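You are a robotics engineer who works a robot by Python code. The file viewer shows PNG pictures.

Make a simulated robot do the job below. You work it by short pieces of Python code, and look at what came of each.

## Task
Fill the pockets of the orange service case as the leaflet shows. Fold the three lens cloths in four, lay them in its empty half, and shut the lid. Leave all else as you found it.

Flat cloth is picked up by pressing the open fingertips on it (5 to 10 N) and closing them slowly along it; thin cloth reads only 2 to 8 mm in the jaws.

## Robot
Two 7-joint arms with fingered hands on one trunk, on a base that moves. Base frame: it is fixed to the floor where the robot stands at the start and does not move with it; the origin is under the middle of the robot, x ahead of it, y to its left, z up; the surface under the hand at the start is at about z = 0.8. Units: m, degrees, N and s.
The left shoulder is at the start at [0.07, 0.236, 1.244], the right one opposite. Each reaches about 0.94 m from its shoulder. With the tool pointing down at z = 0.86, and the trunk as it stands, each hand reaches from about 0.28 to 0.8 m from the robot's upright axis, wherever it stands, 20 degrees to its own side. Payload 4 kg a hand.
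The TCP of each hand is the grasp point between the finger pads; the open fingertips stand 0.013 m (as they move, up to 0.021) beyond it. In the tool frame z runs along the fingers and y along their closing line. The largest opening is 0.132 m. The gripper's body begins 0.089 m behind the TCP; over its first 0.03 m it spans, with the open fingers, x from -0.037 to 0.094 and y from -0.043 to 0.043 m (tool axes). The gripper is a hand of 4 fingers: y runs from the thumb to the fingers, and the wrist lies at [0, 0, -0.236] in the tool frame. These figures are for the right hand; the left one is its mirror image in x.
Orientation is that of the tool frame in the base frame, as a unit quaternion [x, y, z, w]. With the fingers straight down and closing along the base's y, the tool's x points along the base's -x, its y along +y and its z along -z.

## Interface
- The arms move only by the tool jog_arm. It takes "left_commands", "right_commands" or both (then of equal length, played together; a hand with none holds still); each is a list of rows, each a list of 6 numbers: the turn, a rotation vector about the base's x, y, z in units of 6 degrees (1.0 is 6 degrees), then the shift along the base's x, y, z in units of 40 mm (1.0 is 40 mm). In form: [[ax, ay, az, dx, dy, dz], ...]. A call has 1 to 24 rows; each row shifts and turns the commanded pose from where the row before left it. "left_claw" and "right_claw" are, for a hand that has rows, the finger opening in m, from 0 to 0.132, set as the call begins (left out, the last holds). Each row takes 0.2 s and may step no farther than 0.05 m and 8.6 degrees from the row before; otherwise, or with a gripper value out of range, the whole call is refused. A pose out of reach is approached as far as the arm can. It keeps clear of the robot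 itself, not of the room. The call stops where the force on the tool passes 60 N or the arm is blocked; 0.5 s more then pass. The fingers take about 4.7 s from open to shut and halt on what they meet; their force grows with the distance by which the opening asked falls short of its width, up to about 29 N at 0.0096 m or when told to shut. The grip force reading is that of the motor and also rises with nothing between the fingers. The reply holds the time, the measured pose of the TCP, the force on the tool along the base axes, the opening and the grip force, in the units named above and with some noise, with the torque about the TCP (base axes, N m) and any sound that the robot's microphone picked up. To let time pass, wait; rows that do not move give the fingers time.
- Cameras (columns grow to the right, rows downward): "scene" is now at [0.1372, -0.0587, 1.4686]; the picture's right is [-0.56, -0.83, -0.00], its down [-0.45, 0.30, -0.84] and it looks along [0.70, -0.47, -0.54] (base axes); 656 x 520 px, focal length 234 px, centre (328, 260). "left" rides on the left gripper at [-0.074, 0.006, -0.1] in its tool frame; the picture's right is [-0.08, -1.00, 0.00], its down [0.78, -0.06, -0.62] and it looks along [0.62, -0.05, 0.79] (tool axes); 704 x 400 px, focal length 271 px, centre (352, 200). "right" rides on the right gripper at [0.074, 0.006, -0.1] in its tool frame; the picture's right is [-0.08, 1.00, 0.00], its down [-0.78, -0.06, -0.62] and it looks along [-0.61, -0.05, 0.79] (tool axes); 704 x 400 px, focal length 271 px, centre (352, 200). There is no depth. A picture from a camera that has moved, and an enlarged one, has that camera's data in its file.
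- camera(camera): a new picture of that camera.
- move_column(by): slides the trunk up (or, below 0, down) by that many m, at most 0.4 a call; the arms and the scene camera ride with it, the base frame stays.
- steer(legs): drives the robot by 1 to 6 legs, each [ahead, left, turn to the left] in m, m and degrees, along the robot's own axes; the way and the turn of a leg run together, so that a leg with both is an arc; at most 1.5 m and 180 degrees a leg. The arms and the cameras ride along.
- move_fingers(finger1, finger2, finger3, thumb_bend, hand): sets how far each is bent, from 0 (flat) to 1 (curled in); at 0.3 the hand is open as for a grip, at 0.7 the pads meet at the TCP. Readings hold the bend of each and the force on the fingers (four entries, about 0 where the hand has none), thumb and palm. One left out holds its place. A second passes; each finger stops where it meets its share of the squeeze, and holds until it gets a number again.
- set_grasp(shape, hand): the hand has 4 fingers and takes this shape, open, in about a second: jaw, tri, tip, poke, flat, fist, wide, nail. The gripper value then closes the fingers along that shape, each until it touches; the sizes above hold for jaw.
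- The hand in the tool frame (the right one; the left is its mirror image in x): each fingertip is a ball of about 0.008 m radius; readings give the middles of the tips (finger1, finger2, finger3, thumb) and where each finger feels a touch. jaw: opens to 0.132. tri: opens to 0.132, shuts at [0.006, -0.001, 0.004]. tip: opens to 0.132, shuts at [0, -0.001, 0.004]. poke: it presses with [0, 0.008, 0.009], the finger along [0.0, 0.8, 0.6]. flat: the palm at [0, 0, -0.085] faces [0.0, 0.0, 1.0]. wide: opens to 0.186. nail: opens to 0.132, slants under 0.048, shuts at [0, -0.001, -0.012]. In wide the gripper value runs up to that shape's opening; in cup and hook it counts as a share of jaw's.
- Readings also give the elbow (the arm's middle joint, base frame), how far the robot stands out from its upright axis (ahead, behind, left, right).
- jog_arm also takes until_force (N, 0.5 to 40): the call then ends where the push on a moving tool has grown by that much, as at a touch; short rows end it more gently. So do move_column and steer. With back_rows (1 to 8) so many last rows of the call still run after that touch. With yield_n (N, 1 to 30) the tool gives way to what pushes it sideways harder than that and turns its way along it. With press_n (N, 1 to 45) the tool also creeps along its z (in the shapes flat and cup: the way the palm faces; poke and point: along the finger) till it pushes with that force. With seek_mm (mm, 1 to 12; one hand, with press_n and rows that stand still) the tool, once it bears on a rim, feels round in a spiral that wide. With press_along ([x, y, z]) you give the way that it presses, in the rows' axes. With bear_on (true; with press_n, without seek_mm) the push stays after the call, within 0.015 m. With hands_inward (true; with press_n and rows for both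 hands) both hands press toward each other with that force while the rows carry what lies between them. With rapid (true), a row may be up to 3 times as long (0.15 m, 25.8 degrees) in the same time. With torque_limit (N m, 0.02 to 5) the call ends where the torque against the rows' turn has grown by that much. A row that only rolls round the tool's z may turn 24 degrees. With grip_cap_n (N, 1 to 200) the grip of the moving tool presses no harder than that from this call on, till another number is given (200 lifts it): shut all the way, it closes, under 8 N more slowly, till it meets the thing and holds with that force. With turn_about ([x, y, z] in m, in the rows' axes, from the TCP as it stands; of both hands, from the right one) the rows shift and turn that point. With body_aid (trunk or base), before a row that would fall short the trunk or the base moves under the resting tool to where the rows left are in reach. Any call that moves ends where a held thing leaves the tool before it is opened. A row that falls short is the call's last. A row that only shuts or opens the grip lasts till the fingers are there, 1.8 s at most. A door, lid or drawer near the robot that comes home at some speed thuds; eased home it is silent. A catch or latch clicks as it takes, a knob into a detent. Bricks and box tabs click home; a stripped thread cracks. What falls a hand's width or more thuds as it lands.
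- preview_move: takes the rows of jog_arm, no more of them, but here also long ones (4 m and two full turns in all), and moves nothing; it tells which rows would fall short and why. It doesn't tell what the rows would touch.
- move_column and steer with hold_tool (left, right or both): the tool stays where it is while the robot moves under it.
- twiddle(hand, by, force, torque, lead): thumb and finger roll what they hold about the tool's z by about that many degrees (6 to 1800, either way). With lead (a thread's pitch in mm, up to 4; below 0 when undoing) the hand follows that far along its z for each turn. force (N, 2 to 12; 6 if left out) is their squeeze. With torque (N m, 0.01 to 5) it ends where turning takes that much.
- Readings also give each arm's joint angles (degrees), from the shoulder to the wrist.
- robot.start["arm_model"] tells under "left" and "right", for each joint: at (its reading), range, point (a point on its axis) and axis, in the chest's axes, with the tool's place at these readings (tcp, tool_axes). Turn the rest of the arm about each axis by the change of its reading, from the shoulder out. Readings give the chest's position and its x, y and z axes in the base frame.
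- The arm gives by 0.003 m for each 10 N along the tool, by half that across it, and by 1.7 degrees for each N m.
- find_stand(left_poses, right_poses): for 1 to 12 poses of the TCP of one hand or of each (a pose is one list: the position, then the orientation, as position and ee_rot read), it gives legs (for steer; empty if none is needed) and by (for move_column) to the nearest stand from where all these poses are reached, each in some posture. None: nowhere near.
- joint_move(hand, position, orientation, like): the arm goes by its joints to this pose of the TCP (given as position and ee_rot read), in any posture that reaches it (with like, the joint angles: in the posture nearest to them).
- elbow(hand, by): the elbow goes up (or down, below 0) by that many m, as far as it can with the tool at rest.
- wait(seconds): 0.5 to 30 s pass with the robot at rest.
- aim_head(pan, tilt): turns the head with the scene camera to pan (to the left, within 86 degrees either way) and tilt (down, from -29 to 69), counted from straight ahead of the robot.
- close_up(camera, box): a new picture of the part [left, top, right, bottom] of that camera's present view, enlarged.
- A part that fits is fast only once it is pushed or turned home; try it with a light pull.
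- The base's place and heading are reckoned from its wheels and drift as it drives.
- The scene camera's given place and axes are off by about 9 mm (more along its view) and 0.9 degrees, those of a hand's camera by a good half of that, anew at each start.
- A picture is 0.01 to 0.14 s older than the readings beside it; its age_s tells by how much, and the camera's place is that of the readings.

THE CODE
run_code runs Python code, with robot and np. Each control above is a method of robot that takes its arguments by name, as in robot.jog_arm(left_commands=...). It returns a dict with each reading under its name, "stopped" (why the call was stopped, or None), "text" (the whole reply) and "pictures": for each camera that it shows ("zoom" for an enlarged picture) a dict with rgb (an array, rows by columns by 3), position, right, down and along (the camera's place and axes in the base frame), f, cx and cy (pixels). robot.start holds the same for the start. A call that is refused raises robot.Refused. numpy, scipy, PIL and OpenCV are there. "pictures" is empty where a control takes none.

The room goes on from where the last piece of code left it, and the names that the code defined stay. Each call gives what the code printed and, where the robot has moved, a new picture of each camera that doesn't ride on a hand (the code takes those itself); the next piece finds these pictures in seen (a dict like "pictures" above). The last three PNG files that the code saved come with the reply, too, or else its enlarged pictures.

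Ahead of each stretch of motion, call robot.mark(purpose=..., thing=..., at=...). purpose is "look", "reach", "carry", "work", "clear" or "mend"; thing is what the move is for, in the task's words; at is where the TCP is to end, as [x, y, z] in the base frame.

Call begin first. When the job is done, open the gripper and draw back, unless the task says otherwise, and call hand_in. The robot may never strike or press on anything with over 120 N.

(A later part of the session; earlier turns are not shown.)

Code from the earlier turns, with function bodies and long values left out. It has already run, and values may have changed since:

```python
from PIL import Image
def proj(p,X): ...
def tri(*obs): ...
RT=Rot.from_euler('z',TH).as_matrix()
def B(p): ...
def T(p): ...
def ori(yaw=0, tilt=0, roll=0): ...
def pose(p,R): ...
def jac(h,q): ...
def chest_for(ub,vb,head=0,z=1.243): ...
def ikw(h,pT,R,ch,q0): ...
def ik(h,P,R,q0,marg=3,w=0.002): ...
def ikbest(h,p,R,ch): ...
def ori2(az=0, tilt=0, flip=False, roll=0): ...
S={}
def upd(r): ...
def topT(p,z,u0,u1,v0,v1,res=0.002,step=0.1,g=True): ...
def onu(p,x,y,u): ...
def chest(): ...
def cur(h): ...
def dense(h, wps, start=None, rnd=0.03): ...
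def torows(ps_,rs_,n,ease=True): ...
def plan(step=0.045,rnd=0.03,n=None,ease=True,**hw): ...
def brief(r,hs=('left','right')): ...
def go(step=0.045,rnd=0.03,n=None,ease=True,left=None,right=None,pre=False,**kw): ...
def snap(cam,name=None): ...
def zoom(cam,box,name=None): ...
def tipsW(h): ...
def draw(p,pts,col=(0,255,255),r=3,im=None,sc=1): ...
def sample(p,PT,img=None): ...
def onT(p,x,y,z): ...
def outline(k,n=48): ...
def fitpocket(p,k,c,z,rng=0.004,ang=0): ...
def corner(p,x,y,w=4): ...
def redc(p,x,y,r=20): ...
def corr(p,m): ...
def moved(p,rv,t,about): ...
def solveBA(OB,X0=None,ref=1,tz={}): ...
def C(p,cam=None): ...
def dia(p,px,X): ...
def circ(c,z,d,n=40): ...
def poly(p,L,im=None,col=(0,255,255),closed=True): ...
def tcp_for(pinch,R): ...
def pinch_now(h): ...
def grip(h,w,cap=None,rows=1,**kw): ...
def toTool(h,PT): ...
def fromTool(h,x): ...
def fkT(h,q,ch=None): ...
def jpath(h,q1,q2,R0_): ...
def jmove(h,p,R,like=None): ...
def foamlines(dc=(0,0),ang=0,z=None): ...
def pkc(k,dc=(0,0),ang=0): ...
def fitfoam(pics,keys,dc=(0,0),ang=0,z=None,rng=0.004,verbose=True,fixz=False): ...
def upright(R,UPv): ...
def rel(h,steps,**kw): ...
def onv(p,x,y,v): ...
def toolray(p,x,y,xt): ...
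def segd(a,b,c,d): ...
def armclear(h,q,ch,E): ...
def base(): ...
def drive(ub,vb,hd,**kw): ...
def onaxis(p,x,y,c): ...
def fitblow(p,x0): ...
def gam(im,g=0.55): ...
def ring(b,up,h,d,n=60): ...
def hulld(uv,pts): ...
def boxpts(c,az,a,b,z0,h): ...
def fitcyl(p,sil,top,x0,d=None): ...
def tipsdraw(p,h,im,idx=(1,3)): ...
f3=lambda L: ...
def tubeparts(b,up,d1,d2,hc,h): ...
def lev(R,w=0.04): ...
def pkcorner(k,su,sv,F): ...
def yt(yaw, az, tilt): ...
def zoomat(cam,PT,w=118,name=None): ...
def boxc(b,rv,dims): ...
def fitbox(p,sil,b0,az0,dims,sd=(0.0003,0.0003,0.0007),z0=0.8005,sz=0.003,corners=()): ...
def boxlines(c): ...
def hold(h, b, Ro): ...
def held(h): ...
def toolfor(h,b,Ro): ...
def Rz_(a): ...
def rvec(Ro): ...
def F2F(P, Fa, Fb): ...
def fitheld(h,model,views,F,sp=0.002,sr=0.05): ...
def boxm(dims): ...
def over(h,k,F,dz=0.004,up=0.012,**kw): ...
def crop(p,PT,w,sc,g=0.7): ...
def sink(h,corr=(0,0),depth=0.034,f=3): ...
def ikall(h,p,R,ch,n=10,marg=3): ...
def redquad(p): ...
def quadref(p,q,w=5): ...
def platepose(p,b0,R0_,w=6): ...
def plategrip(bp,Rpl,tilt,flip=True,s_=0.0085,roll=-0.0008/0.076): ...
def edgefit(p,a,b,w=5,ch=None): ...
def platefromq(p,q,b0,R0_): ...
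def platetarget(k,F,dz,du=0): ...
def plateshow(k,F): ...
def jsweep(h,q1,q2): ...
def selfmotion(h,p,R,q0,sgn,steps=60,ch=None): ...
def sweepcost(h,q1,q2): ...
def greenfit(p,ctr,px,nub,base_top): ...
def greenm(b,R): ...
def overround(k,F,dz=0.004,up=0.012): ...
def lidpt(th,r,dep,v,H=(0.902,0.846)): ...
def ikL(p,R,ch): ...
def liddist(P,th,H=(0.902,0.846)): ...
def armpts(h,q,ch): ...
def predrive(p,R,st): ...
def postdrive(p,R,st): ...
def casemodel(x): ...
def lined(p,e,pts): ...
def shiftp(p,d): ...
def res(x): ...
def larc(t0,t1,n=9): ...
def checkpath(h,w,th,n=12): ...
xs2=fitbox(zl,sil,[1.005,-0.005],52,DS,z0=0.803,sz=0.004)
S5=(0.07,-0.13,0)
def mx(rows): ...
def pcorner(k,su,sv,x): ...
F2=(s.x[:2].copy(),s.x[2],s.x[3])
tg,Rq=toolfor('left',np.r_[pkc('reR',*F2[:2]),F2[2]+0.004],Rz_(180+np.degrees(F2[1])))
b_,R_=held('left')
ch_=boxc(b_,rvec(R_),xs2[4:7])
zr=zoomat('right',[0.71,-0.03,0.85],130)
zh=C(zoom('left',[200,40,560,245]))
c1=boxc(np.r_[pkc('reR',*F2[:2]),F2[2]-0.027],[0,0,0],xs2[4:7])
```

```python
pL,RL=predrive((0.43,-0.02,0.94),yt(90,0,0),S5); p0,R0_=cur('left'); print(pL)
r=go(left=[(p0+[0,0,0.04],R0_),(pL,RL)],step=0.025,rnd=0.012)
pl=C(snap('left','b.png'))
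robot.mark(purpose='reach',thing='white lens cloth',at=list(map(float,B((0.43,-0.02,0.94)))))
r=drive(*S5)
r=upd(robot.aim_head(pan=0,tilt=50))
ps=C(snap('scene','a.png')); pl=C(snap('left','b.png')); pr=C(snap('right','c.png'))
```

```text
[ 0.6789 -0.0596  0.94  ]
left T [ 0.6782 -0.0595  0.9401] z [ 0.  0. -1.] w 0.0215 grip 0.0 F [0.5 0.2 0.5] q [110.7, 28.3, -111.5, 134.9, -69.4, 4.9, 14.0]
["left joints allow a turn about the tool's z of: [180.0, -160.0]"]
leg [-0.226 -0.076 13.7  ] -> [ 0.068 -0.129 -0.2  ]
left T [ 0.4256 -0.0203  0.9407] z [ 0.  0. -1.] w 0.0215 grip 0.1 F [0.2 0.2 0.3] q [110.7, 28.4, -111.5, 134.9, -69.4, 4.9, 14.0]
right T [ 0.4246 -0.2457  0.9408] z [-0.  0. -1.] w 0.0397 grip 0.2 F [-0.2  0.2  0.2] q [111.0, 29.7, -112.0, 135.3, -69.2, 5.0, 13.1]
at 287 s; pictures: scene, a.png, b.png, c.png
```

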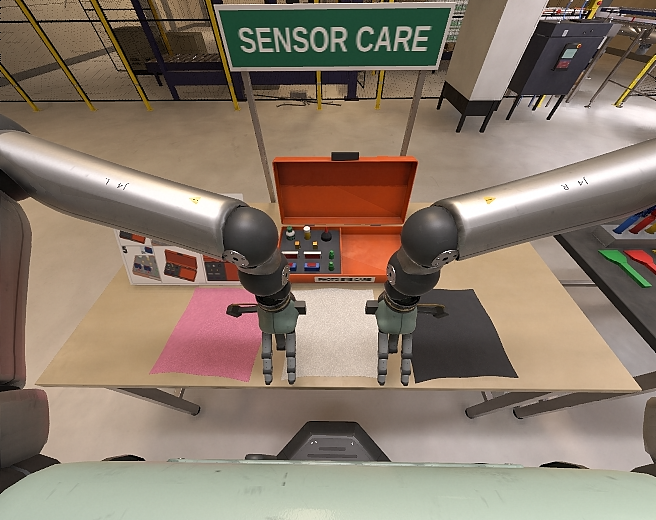

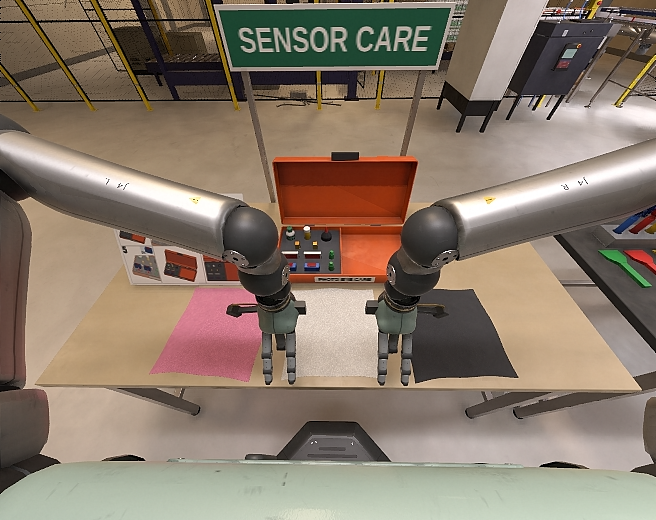

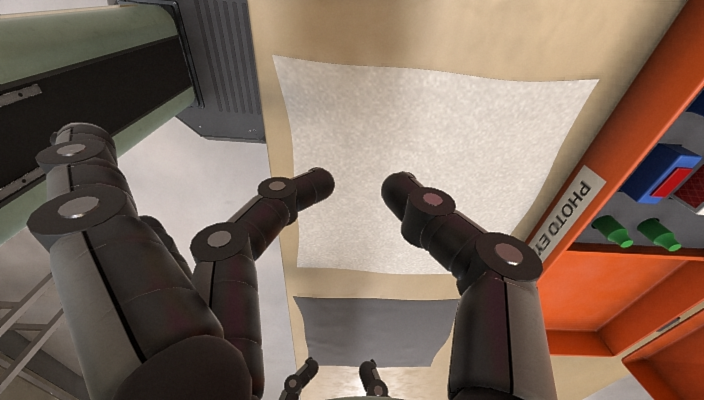

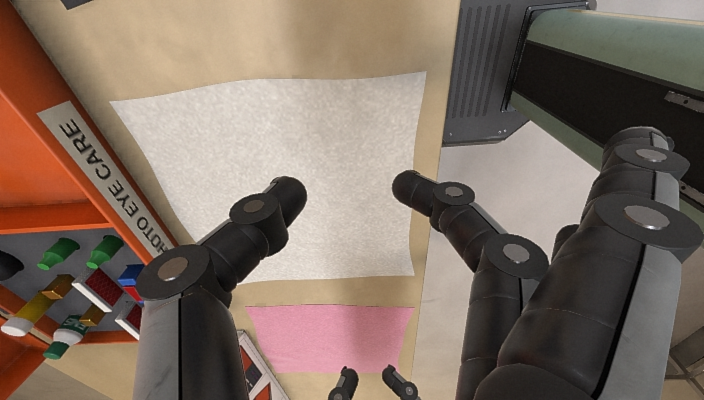

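```python
ZC=0.803
a=topT(pl,ZC,0.32,0.68,-0.31,0.05,0.0006,0.05); b=topT(pr,ZC,0.32,0.68,-0.31,0.05,0.0006,0.05)
Image.fromarray(np.hstack([a,b])).save('a.png')
print('NL',tri((pl,273,55),(pr,414,275)),'NR',tri((pl,297,266),(pr,426,71)))
for nm,p,xy in (('NL',pl,(273,55)),('FL',pl,(600,79)),('NR',pl,(297,266)),('NR',pr,(426,71)),('FR',pr,(109,101)),('NL',pr,(414,275))): print(nm,onT(p,*xy,ZC))
z=zoom('left',[260,40,420,131],'b.png'); z=zoom('right',[90,60,250,151],'c.png')
```

```text
NL (array([ 0.3396, -0.1131,  0.8002]), [0.0005, 0.0005]) NR (array([ 0.2502, -0.3693,  0.794 ]), [0.0004, 0.0004])
NL [0.359  0.0104 0.803 ]
FL [0.6306 0.0101 0.803 ]
NR [ 0.363  -0.2502  0.803 ]
NR [ 0.3639 -0.2637  0.803 ]
FR [ 0.6361 -0.2618  0.803 ]
NL [0.3579 0.0061 0.803 ]
at 287 s; pictures: a.png, b.png, c.png
```

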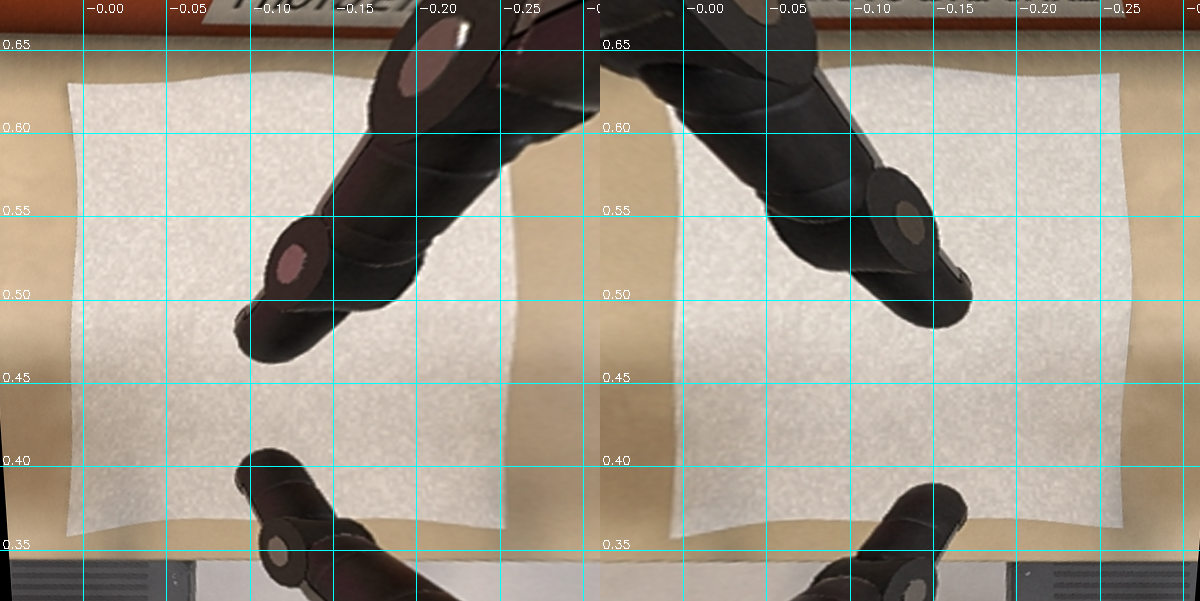

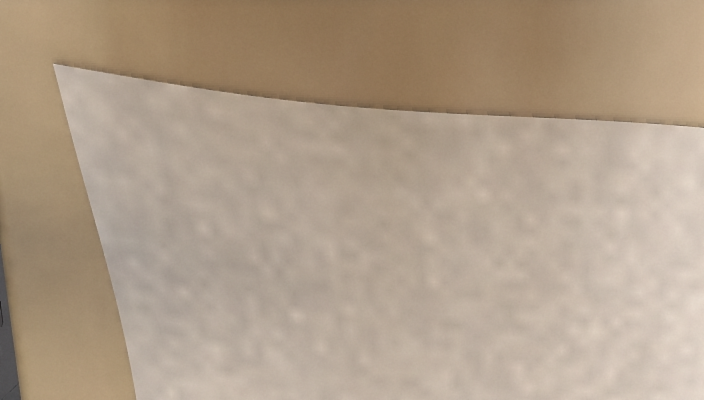

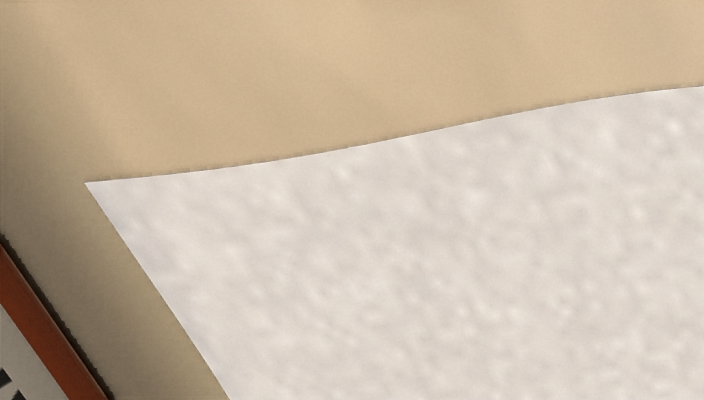

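```python
r=upd(robot.set_grasp(shape='jaw',hand='left')); r=upd(robot.set_grasp(shape='jaw',hand='right'))
Rc=lev(yt(90,0,0),0.08); print(T(Rc[:,2]),T(Rc[:,1]))
gL=np.array([0.361+0.010+0.027,-0.014,0.824]); gR=np.array([0.366+0.010+0.027,-0.240,0.824])
robot.mark(purpose='reach',thing='white lens cloth',at=list(map(float,B(gL))))
r=go(left=[(gL+[0,0,0.03],Rc),(gL,Rc)],right=[(gR+[0,0,0.03],Rc),(gR,Rc)],n=15,rnd=0.02,left_claw=0.036,right_claw=0.036)
print(S['left_fingertips'],S['right_fingertips'])
print((tipsW('left')@RT).round(4),(tipsW('right')@RT).round(4))
pl=C(snap('left','b.png')); pr=C(snap('right','c.png'))
```

```text
[-0.0225  0.     -0.9997] [-0.9997  0.      0.0225]
left T [ 0.3984 -0.0137  0.8245] z [-0.02  0.   -1.  ] w 0.036 grip 0.0 F [0.5 0.1 0.5] q [95.4, 25.4, -121.3, 130.1, -63.9, -13.4, 10.4]
right T [ 0.402  -0.2392  0.8248] z [-0.02  0.   -1.  ] w 0.0371 grip 0.0 F [0.1 0.1 0.1] q [95.6, 24.6, -121.2, 129.0, -63.6, -12.7, 9.5]
["left joints allow a turn about the tool's z of: [190.0, -160.0]", "right joints allow a turn about the tool's z of: [160.0, -180.0]"]
[[-0.0234, 0.0259, 0.0047], [-0.0001, 0.0267, 0.0049], [0.0228, 0.0259, 0.0055], [0.0005, -0.028, 0.0038]] [[0.0233, 0.0263, 0.0053], [-0.0003, 0.0267, 0.0051], [-0.0231, 0.0257, 0.0045], [-0.0001, -0.0287, 0.0041]]
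[[ 0.3724  0.0097  0.8204]
 [ 0.3716 -0.0136  0.8202]
 [ 0.3724 -0.0365  0.8195]
 [ 0.4263 -0.0141  0.8201]] [[ 0.3756 -0.2626  0.82  ]
 [ 0.3752 -0.239   0.8202]
 [ 0.3762 -0.2162  0.8208]
 [ 0.4306 -0.2391  0.8202]]
at 293 s; pictures: scene, b.png, c.png
```

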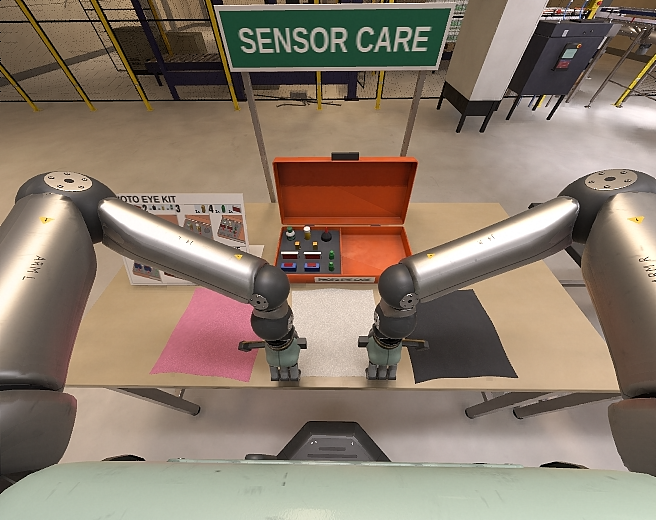

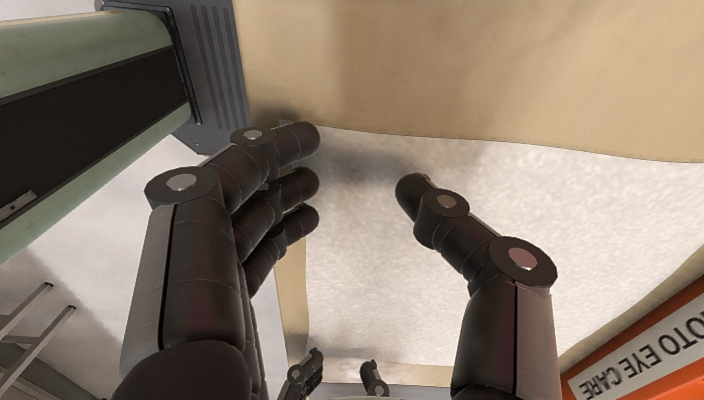

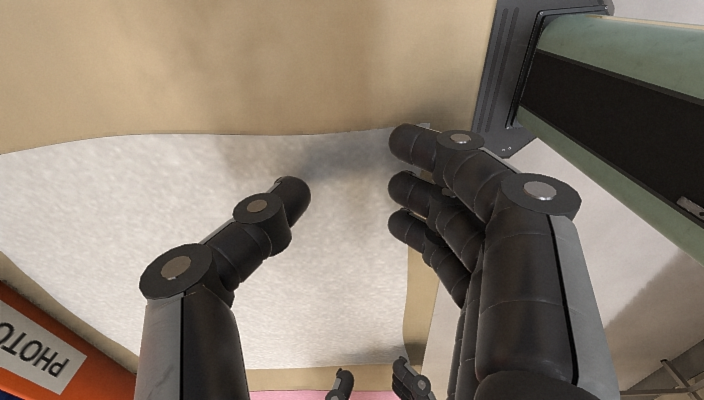

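```python
Z=[[0]*6]
dn=[[0,0,0,0,0,-0.004/0.04]]
robot.mark(purpose='work',thing='white lens cloth',at=list(map(float,B(gL-[0,0,0.008]))))
r=upd(robot.jog_arm(left_commands=dn+Z*4,right_commands=dn+Z*4,press_n=7,press_along=[0,0,-1],grip_cap_n=200)); brief(r)
for h in ('left','right'): print(S[h+'_finger forces'],S.get(h+'_touch'),(tipsW(h)@RT).round(4))
pl=C(snap('left','b.png')); pr=C(snap('right','c.png'))
```

```text
left T [ 0.3975 -0.0145  0.8128] z [-0.02  0.   -1.  ] w 0.0362 grip 0.0 F [0.6 0.4 5.6] q [93.7, 25.0, -122.1, 128.8, -63.2, -14.9, 9.4]
right T [ 0.4023 -0.2396  0.8137] z [-0.01  0.   -1.  ] w 0.0371 grip 0.0 F [ 0.2 -0.5  6.6] q [94.0, 24.3, -122.0, 127.9, -62.9, -14.3, 8.5]
["left joints allow a turn about the tool's z of: [180.0, -160.0]", "right joints allow a turn about the tool's z of: [160.0, -180.0]"]
[0.0, 0.1, 0.1, 0.0, 2.3, 0.1] [None, None, None, [-0.0031, -0.0303, 0.0139]] [[ 0.3715  0.0089  0.8086]
 [ 0.3708 -0.0144  0.8084]
 [ 0.3716 -0.0373  0.8077]
 [ 0.4255 -0.015   0.8085]]
[0.0, 0.0, 0.0, 0.0, 0.3, 0.0] [None, None, None, [-0.0002, -0.0292, 0.0142]] [[ 0.376  -0.263   0.8087]
 [ 0.3756 -0.2394  0.809 ]
 [ 0.3766 -0.2166  0.8096]
 [ 0.4294 -0.2398  0.8095]]
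at 294 s; pictures: scene, b.png, c.png
```

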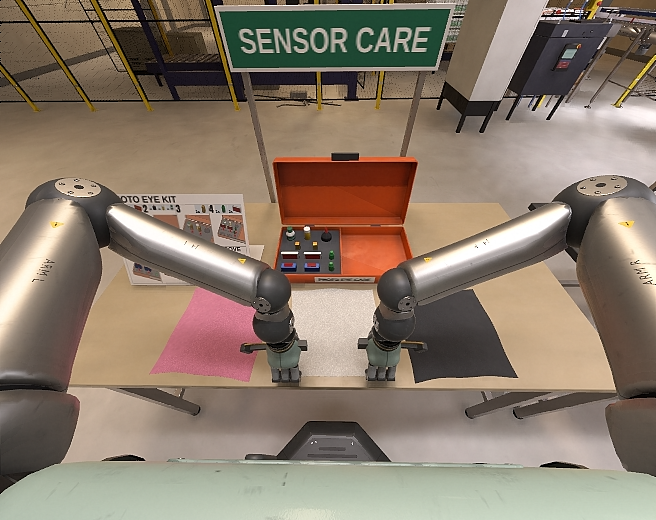

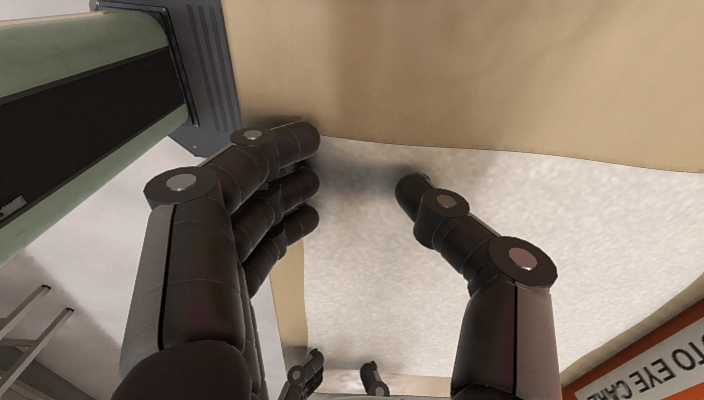

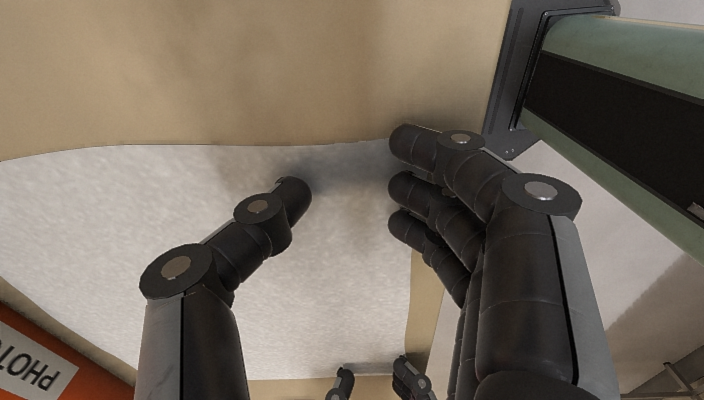

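```python
for h in ('left','right'): print(T(S[h+'_moment']),T(S[h+'_contact_force']),S[h+'_bend'])
z=zoom('left',[240,100,460,225],'b.png'); z=zoom('right',[250,100,470,225],'c.png')
for h in ('left','right'): print(T(S[h+'_moment']),T(S[h+'_contact_force']),S[h+'_finger forces'])
```

```text
[ 0.0444 -0.0051  0.01  ] [0.5894 0.4274 5.6   ] [0.59, 0.59, 0.59, 0.59]
[-0.0555 -0.0521 -0.03  ] [ 0.171  -0.4698  6.6   ] [0.59, 0.59, 0.59, 0.59]
[ 0.0444 -0.0051  0.01  ] [0.5894 0.4274 5.6   ] [0.0, 0.1, 0.1, 0.0, 2.3, 0.1]
[-0.0555 -0.0521 -0.03  ] [ 0.171  -0.4698  6.6   ] [0.0, 0.0, 0.0, 0.0, 0.3, 0.0]
at 294 s; pictures: b.png, c.png
```

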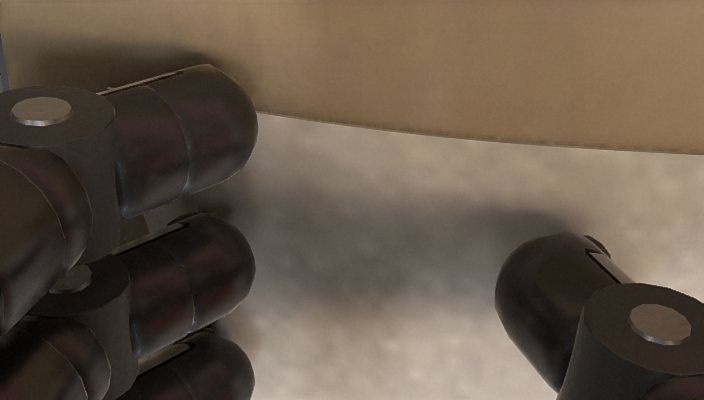

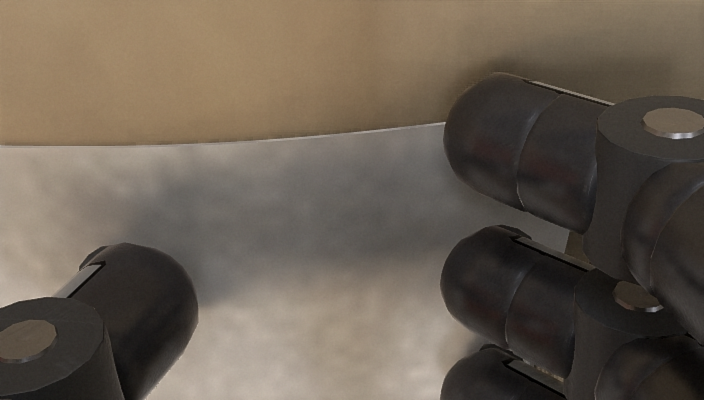

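```python
r=upd(robot.jog_arm(left_commands=Z*8,right_commands=Z*8,left_claw=0.0,right_claw=0.0,press_n=7,press_along=[0,0,-1])); brief(r)
for h in ('left','right'): print(S[h+'_finger forces'],S.get(h+'_touch'),S[h+'_fingertips'])
pl=C(snap('left','b.png')); pr=C(snap('right','c.png'))
```

```text
left T [ 0.3982 -0.0143  0.8164] z [-0.02 -0.   -1.  ] w 0.0 grip 29.0 F [1.2 0.  6.7] q [94.1, 25.2, -121.7, 129.1, -63.5, -14.4, 9.6]
right T [ 0.4025 -0.2394  0.8176] z [-0.02  0.   -1.  ] w 0.0 grip 28.6 F [1.6 0.8 8.1] q [94.5, 24.6, -121.6, 128.1, -63.1, -13.5, 8.5]
["left joints allow a turn about the tool's z of: [180.0, -160.0]", "right joints allow a turn about the tool's z of: [160.0, -180.0]"]
[0.0, 0.1, 0.1, 0.1, 0.0, 0.0] [None, None, None, [-0.0031, -0.0303, 0.0139]] [[-0.0232, -0.0139, -0.002], [0.0005, 0.012, 0.0091], [0.0226, -0.014, -0.003], [0.0003, 0.003, 0.0006]]
[0.1, 0.0, 0.0, 0.0, 0.0, 0.0] [None, None, None, [-0.0002, -0.0292, 0.0142]] [[0.0235, -0.0145, -0.0016], [-0.0004, 0.0126, 0.009], [-0.0227, -0.014, -0.0013], [0.0, 0.0026, 0.0011]]
at 298 s; pictures: scene, b.png, c.png
```

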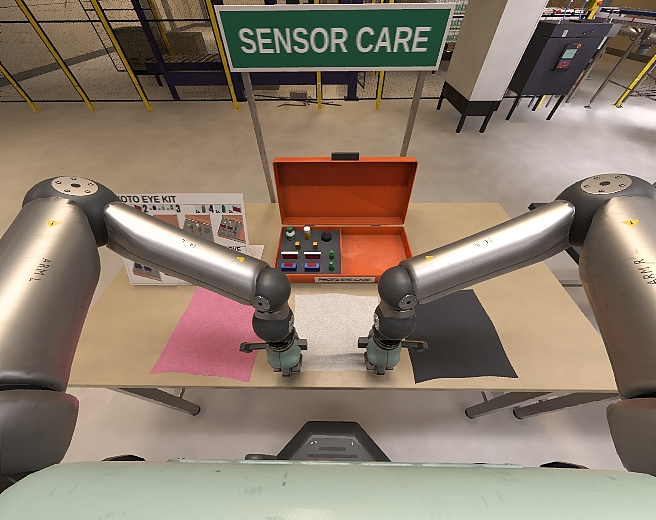

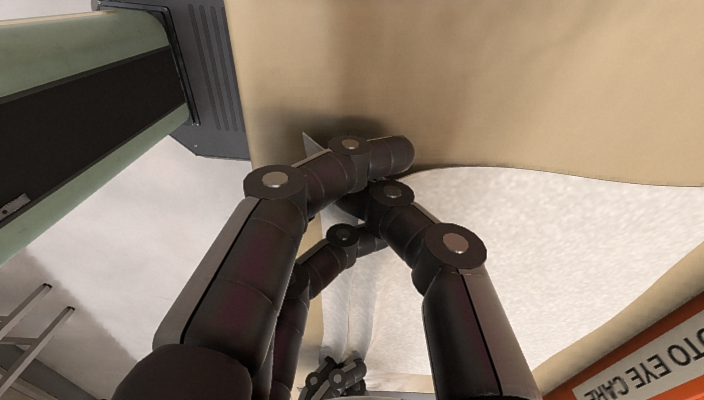

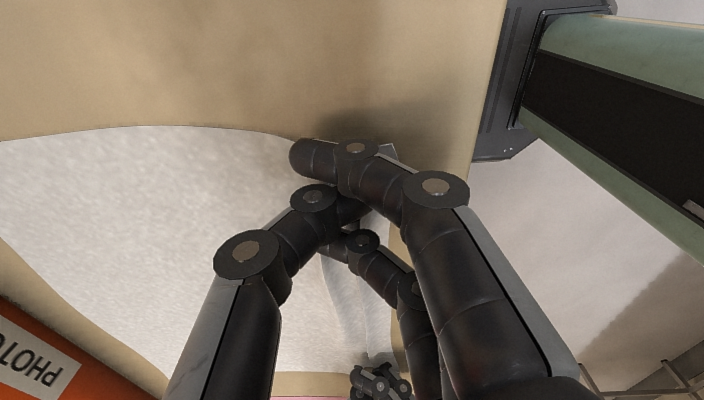

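```python
zs=zoomat('scene',[0.5,-0.13,0.803],170); Image.fromarray(topT(zs,ZC,0.32,0.68,-0.31,0.05,0.0007,0.05)).save('a.png')
pL0=cur('left')[0]; pR0=cur('right')[0]
def both(d): return dict(left=[(pL0+[x,0,z],Rc) for x,z in d],right=[(pR0+[x,0,z],Rc) for x,z in d])
robot.mark(purpose='work',thing='white lens cloth',at=list(map(float,B(pL0+[0.15,0,0.005]))))
r=go(**both([(0.006,0.02),(0.03,0.06),(0.075,0.085)]),step=0.016,rnd=0.015)
pl=C(snap('left','b.png')); pr=C(snap('right','c.png'))
```

```text
left T [ 0.4728 -0.0141  0.8988] z [-0.02  0.   -1.  ] w 0.0 grip 2.6 F [-0.1  0.2  0.5] q [105.1, 28.4, -115.5, 123.5, -67.7, 2.4, 2.9]
right T [ 0.4771 -0.2395  0.9002] z [-0.02 -0.   -1.  ] w 0.0 grip 2.6 F [-0.1  0.3 -0.3] q [105.3, 27.5, -115.3, 122.3, -67.5, 3.0, 1.8]
["left joints allow a turn about the tool's z of: [180.0, -170.0]", "right joints allow a turn about the tool's z of: [170.0, -180.0]"]
at 302 s; pictures: scene, a.png, b.png, c.png
```

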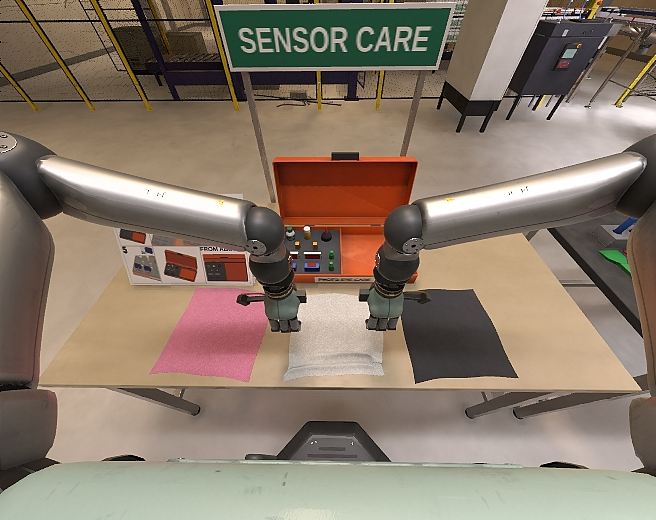

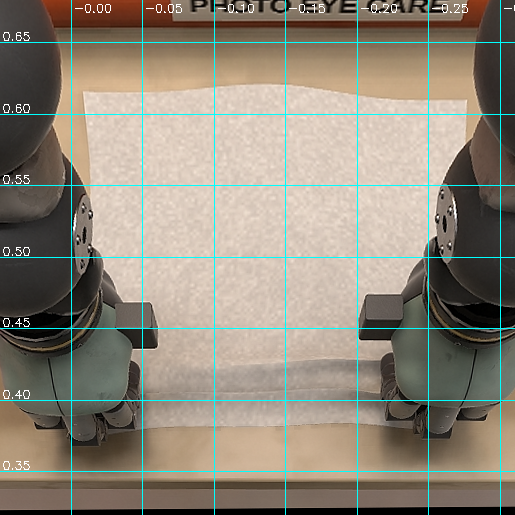

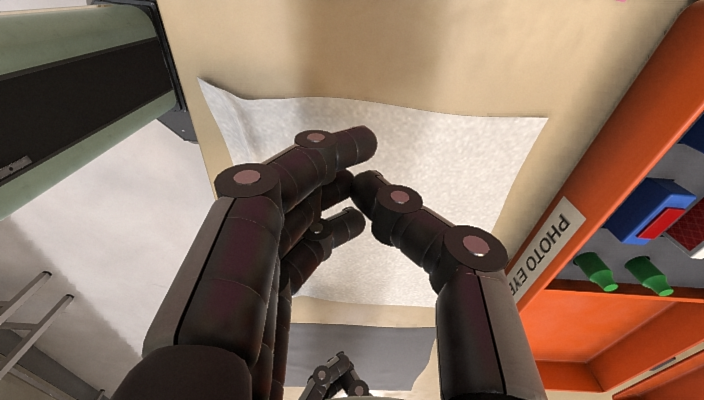

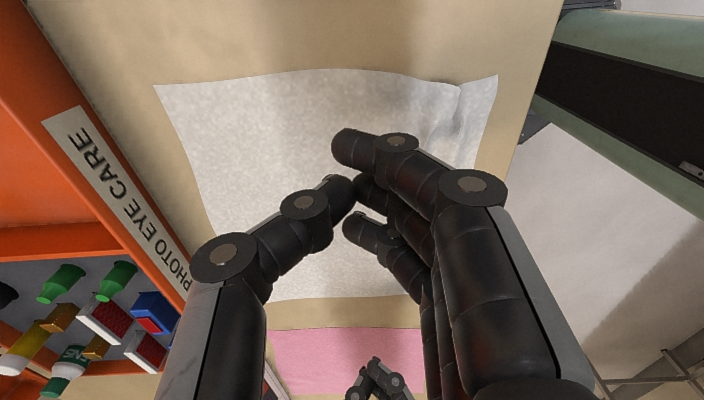

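```python
print(S['left_fingertips'],S['right_fingertips'],S['left_bend'])
zs=zoomat('scene',[0.5,-0.13,0.803],150); 
a=topT(zs,ZC,0.32,0.68,-0.31,0.05,0.0007,0.05); b=topT(pl,ZC,0.32,0.68,-0.31,0.05,0.0007,0.05); c_=topT(pr,ZC,0.32,0.68,-0.31,0.05,0.0007,0.05)
Image.fromarray(np.hstack([a,b,c_])).save('a.png')
z=zoom('left',[170,50,370,164],'b.png'); z=zoom('right',[340,50,540,164],'c.png')
```

```text
[[-0.0236, 0.0022, 0.0038], [0.0004, 0.0082, 0.007], [0.0235, 0.0017, 0.0038], [0.0006, -0.005, 0.0027]] [[0.023, 0.0023, 0.0036], [0.0002, 0.009, 0.0074], [-0.0226, 0.0016, 0.0041], [-0.0006, -0.0053, 0.0019]] [0.72, 0.69, 0.72, 0.7]
at 302 s; pictures: a.png, b.png, c.png
```

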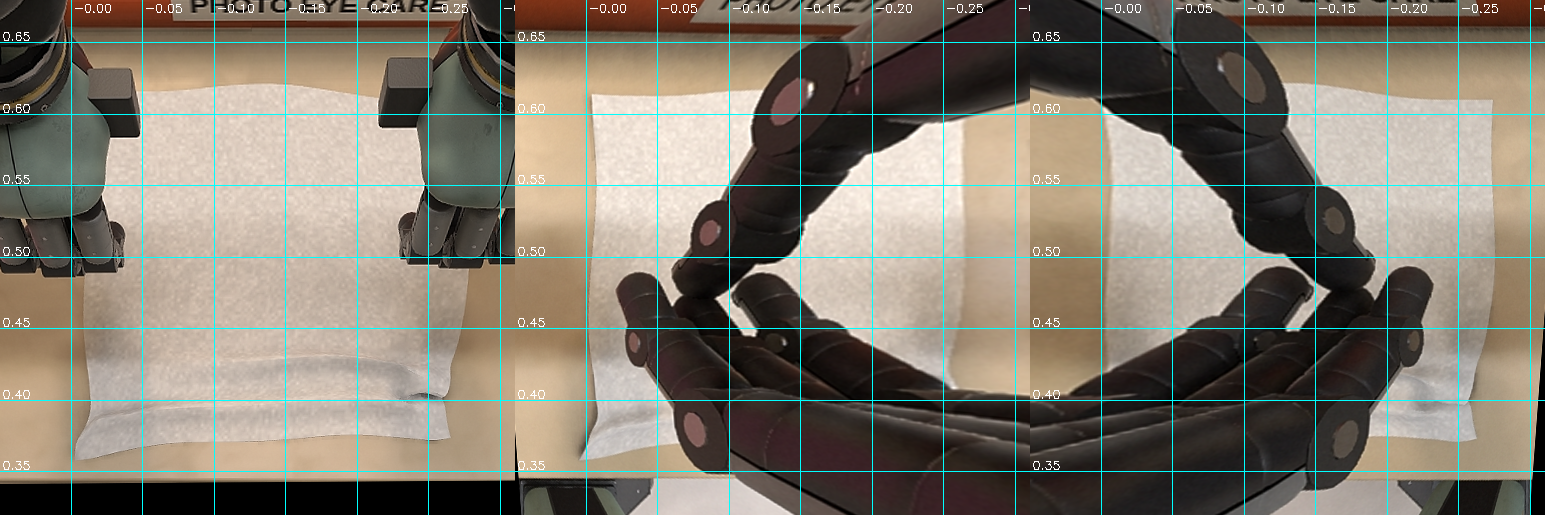

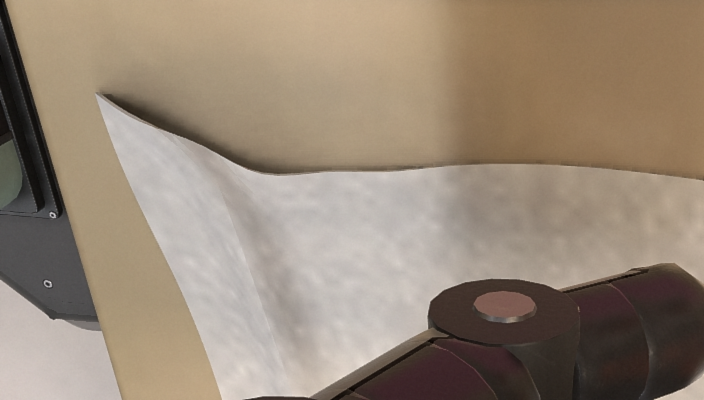

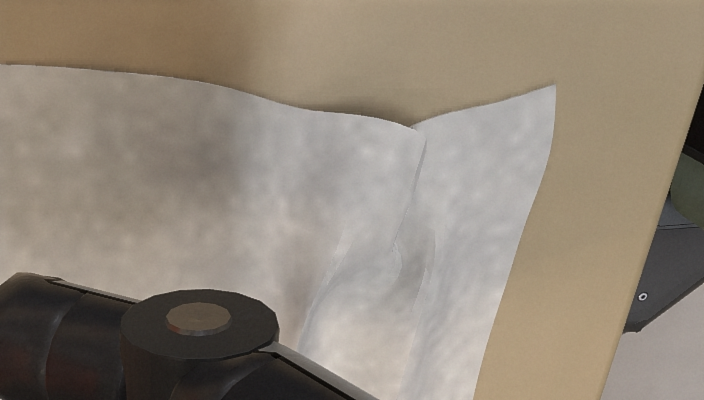

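```python
r=upd(robot.set_grasp(shape='tip',hand='left')); r=upd(robot.set_grasp(shape='tip',hand='right'))
Rc=yt(90,0,0)
gL=np.array([0.477-0.001,-0.024,0.822]); gR=np.array([0.474-0.001,-0.253,0.822])
robot.mark(purpose='mend',thing='white lens cloth',at=list(map(float,B(gL))))
r=go(left=[(gL+[0,0,0.03],Rc),(gL,Rc)],right=[(gR+[0,0,0.03],Rc),(gR,Rc)],n=12,rnd=0.02,left_claw=0.055,right_claw=0.055)
print((tipsW('left')@RT).round(4),(tipsW('right')@RT).round(4))
pl=C(snap('left','b.png')); pr=C(snap('right','c.png'))
```

```text
left T [ 0.4767 -0.0237  0.8223] z [-0.01  0.   -1.  ] w 0.0551 grip 0.1 F [-0.1 -0.3  0.5] q [95.8, 24.6, -119.6, 116.7, -63.3, -6.9, -1.0]
right T [ 0.4727 -0.2534  0.8216] z [-0.   -0.01 -1.  ] w 0.0557 grip 0.1 F [0.1 0.5 0.1] q [97.0, 26.8, -121.6, 118.4, -62.3, -7.4, -2.2]
["left joints allow a turn about the tool's z of: [180.0, -170.0]", "right joints allow a turn about the tool's z of: [180.0, -170.0]"]
[[ 0.3756  0.0005  0.834 ]
 [ 0.4414 -0.0229  0.8177]
 [ 0.3739 -0.0466  0.8363]
 [ 0.5151 -0.0238  0.8175]] [[ 0.3708 -0.2758  0.8334]
 [ 0.4376 -0.2542  0.8167]
 [ 0.3719 -0.2306  0.8332]
 [ 0.5107 -0.2536  0.8175]]
at 307 s; pictures: scene, b.png, c.png
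```

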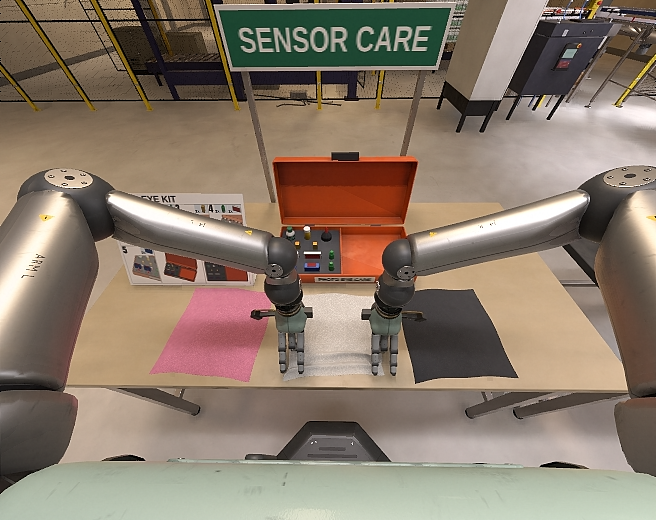

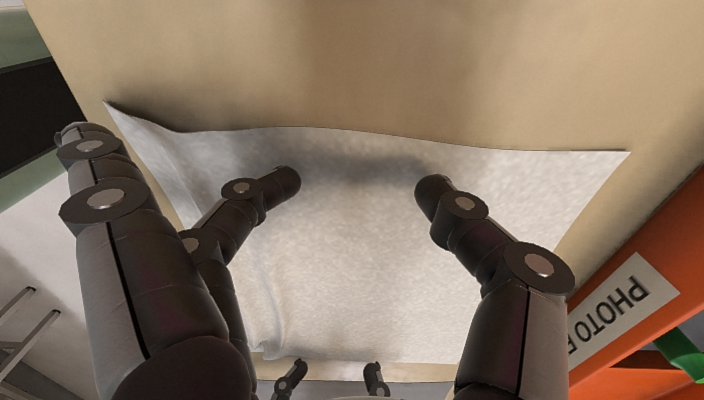

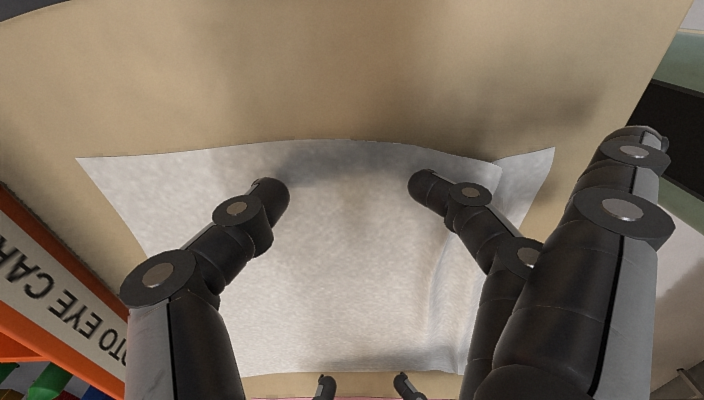

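```python
robot.mark(purpose='work',thing='white lens cloth',at=list(map(float,B(gL-[0,0,0.008]))))
r=upd(robot.jog_arm(left_commands=dn+Z*4,right_commands=dn+Z*4,press_n=6,press_along=[0,0,-1],grip_cap_n=12)); brief(r)
for h in ('left','right'): print(S[h+'_finger forces'],T(S[h+'_moment']))
r=upd(robot.jog_arm(left_commands=Z*11,right_commands=Z*11,left_claw=0.0,right_claw=0.0,press_n=6,press_along=[0,0,-1],grip_cap_n=12)); brief(r)
for h in ('left','right'): print(S[h+'_finger forces'],T(S[h+'_moment']),S[h+'_fingertips'])
pl=C(snap('left','a.png')); z=zoom('left',[250,110,470,235],'b.png'); z=zoom('right',[240,110,460,235],'c.png')
```

```text
left T [ 0.4761 -0.0243  0.8119] z [-0.01  0.   -1.  ] w 0.0557 grip 0.1 F [-0.6  0.7  6.7] q [94.4, 24.3, -120.1, 115.4, -62.6, -7.7, -2.0]
right T [ 0.4728 -0.2535  0.8134] z [-0.01 -0.01 -1.  ] w 0.056 grip 0.0 F [ 0.  -0.1  5.6] q [95.8, 26.5, -122.0, 117.2, -61.7, -7.9, -3.1]
["left joints allow a turn about the tool's z of: [180.0, -180.0]", "right joints allow a turn about the tool's z of: [180.0, -170.0]"]
[0.0, 0.1, 0.0, 0.1, 0.9, 0.0] [ 0.0341  0.1401 -0.03  ]
[0.0, 0.1, 0.0, 0.0, 0.0, 0.0] [-0.0445  0.2392  0.03  ]
left T [ 0.4769 -0.0244  0.8125] z [-0. -0. -1.] w 0.0 grip 12.5 F [ 0.2 -1.2  6.6] q [94.4, 24.4, -120.0, 115.7, -62.6, -8.1, -1.9]
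right T [ 0.4734 -0.2526  0.8149] z [-0. -0. -1.] w 0.0 grip 11.9 F [0.  1.7 6.3] q [95.9, 26.6, -121.8, 117.4, -61.8, -8.1, -3.0]
["left joints allow a turn about the tool's z of: [180.0, -180.0]", "right joints allow a turn about the tool's z of: [180.0, -170.0]"]
[0.0, 0.1, 0.1, 0.0, 2.6, 0.0] [-0.0009  0.0316 -0.02  ] [[-0.0223, 0.078, 0.0037], [-0.0001, 0.0095, 0.0046], [0.023, 0.0779, 0.0042], [-0.0001, -0.0076, 0.0045]]
[0.0, 0.0, 0.0, 0.0, 2.1, 0.0] [-0.0325  0.0307  0.01  ] [[0.0228, 0.0782, 0.004], [0.0004, 0.01, 0.0056], [-0.0228, 0.0868, -0.0008], [-0.0002, -0.0058, 0.0053]]
at 313 s; pictures: scene, a.png, b.png, c.png
```

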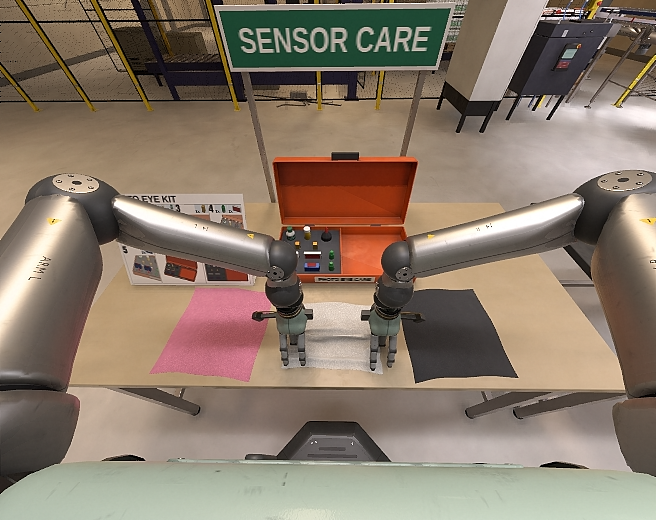

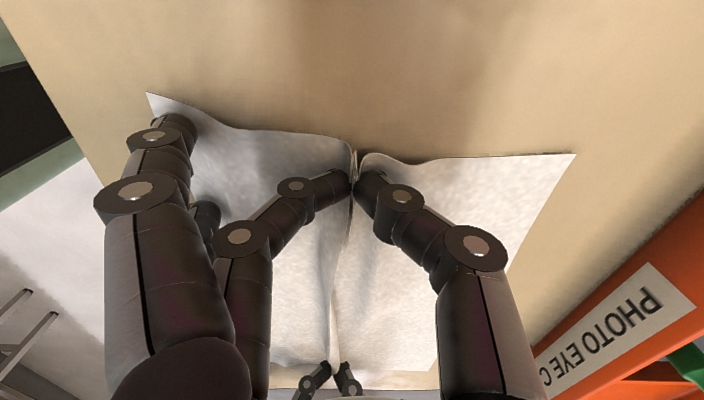

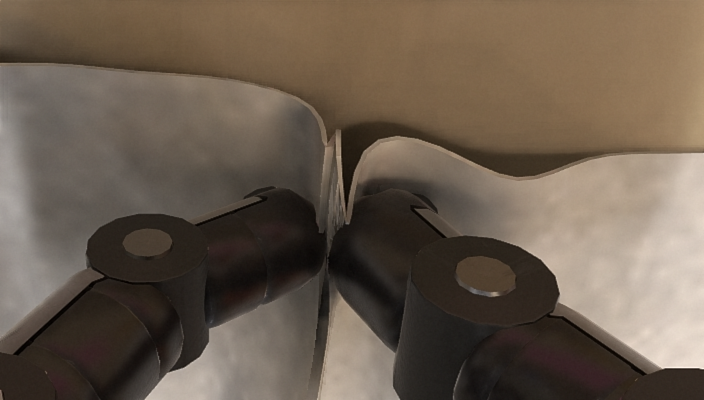

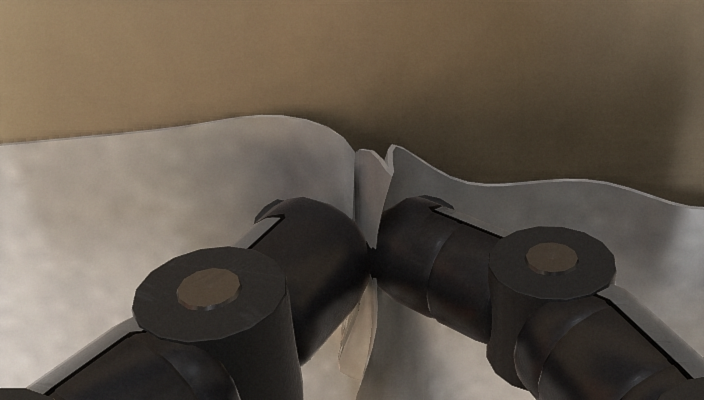

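```python
pL0=cur('left')[0]; pR0=cur('right')[0]
r=go(**both([(0,0.04)]),step=0.01)
for h in ('left','right'): print(S[h+'_finger forces'],S[h+'_fingertips'])
pl=C(snap('left','b.png')); pr=C(snap('right','c.png'))
```

```text
left T [ 0.4762 -0.0243  0.8507] z [-0. -0. -1.] w 0.0 grip 12.1 F [ 0.2 -0.   0.1] q [98.4, 25.8, -117.0, 119.4, -65.9, -4.5, 1.3]
right T [ 0.4726 -0.2531  0.8525] z [-0.  0. -1.] w 0.0 grip 11.5 F [ 0.2  0.5 -0.3] q [100.0, 28.4, -118.9, 121.3, -64.8, -4.5, -0.8]
["left joints allow a turn about the tool's z of: [180.0, -170.0]", "right joints allow a turn about the tool's z of: [170.0, -180.0]"]
[0.0, 0.0, 0.1, 0.0, 0.0, 0.0] [[-0.0223, 0.078, 0.0037], [-0.0001, 0.0095, 0.0046], [0.023, 0.0779, 0.0042], [-0.0001, -0.0076, 0.0045]]
[0.0, 0.0, 0.0, 0.0, 0.0, 0.0] [[0.0228, 0.0782, 0.004], [0.0004, 0.01, 0.0056], [-0.0228, 0.0868, -0.0008], [-0.0002, -0.0058, 0.0053]]
at 315 s; pictures: scene, b.png, c.png
```

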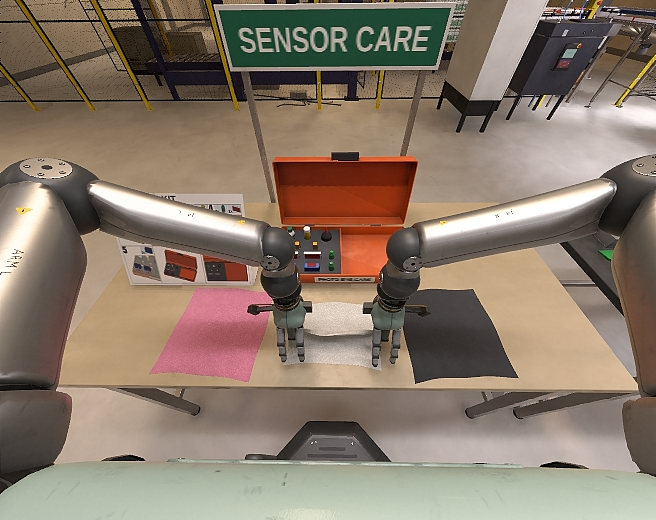

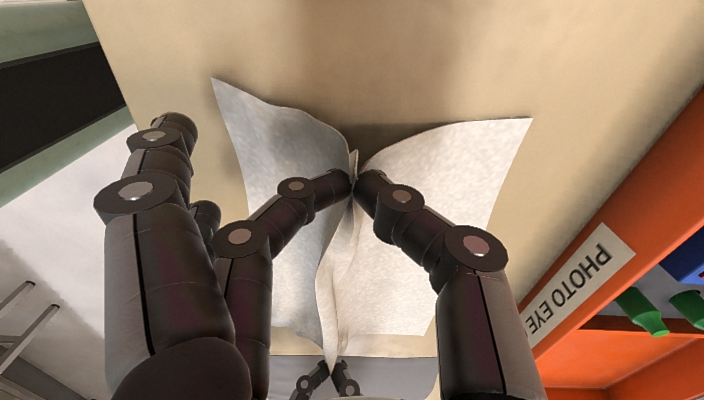

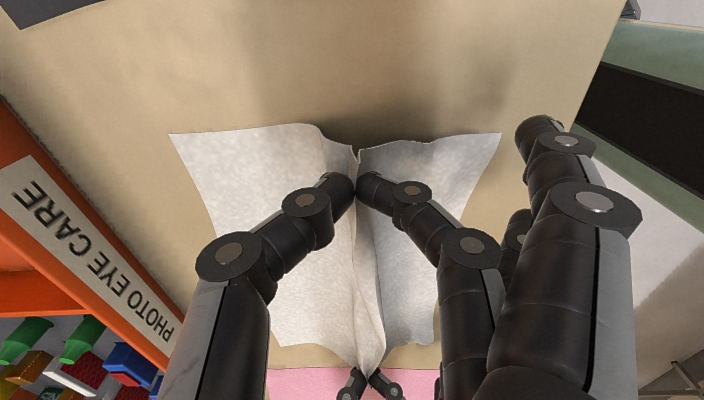

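```python
pL1=np.array([0.485,pL0[1]+0.004,0.94]); pR1=np.array([0.482,pR0[1]-0.004,0.942])
r=go(left=[(pL1,Rc)],right=[(pR1,Rc)],step=0.016)
pl=C(snap('left','b.png')); pr=C(snap('right','c.png')); zs=zoomat('scene',[0.48,-0.14,0.86],150,'a.png')
```

```text
left T [ 0.485  -0.0201  0.9395] z [-0. -0. -1.] w 0.0 grip 12.0 F [-0.1 -1.  -0.1] q [108.8, 28.8, -111.1, 123.5, -71.2, 7.3, 3.4]
right T [ 0.4822 -0.2568  0.9421] z [-0.01 -0.   -1.  ] w 0.0 grip 11.5 F [ 0.1  1.5 -0.3] q [110.6, 31.5, -112.9, 125.1, -70.4, 7.7, 1.5]
["left joints allow a turn about the tool's z of: [180.0, -170.0]", "right joints allow a turn about the tool's z of: [170.0, -180.0]"]
at 317 s; pictures: scene, b.png, c.png, a.png
```

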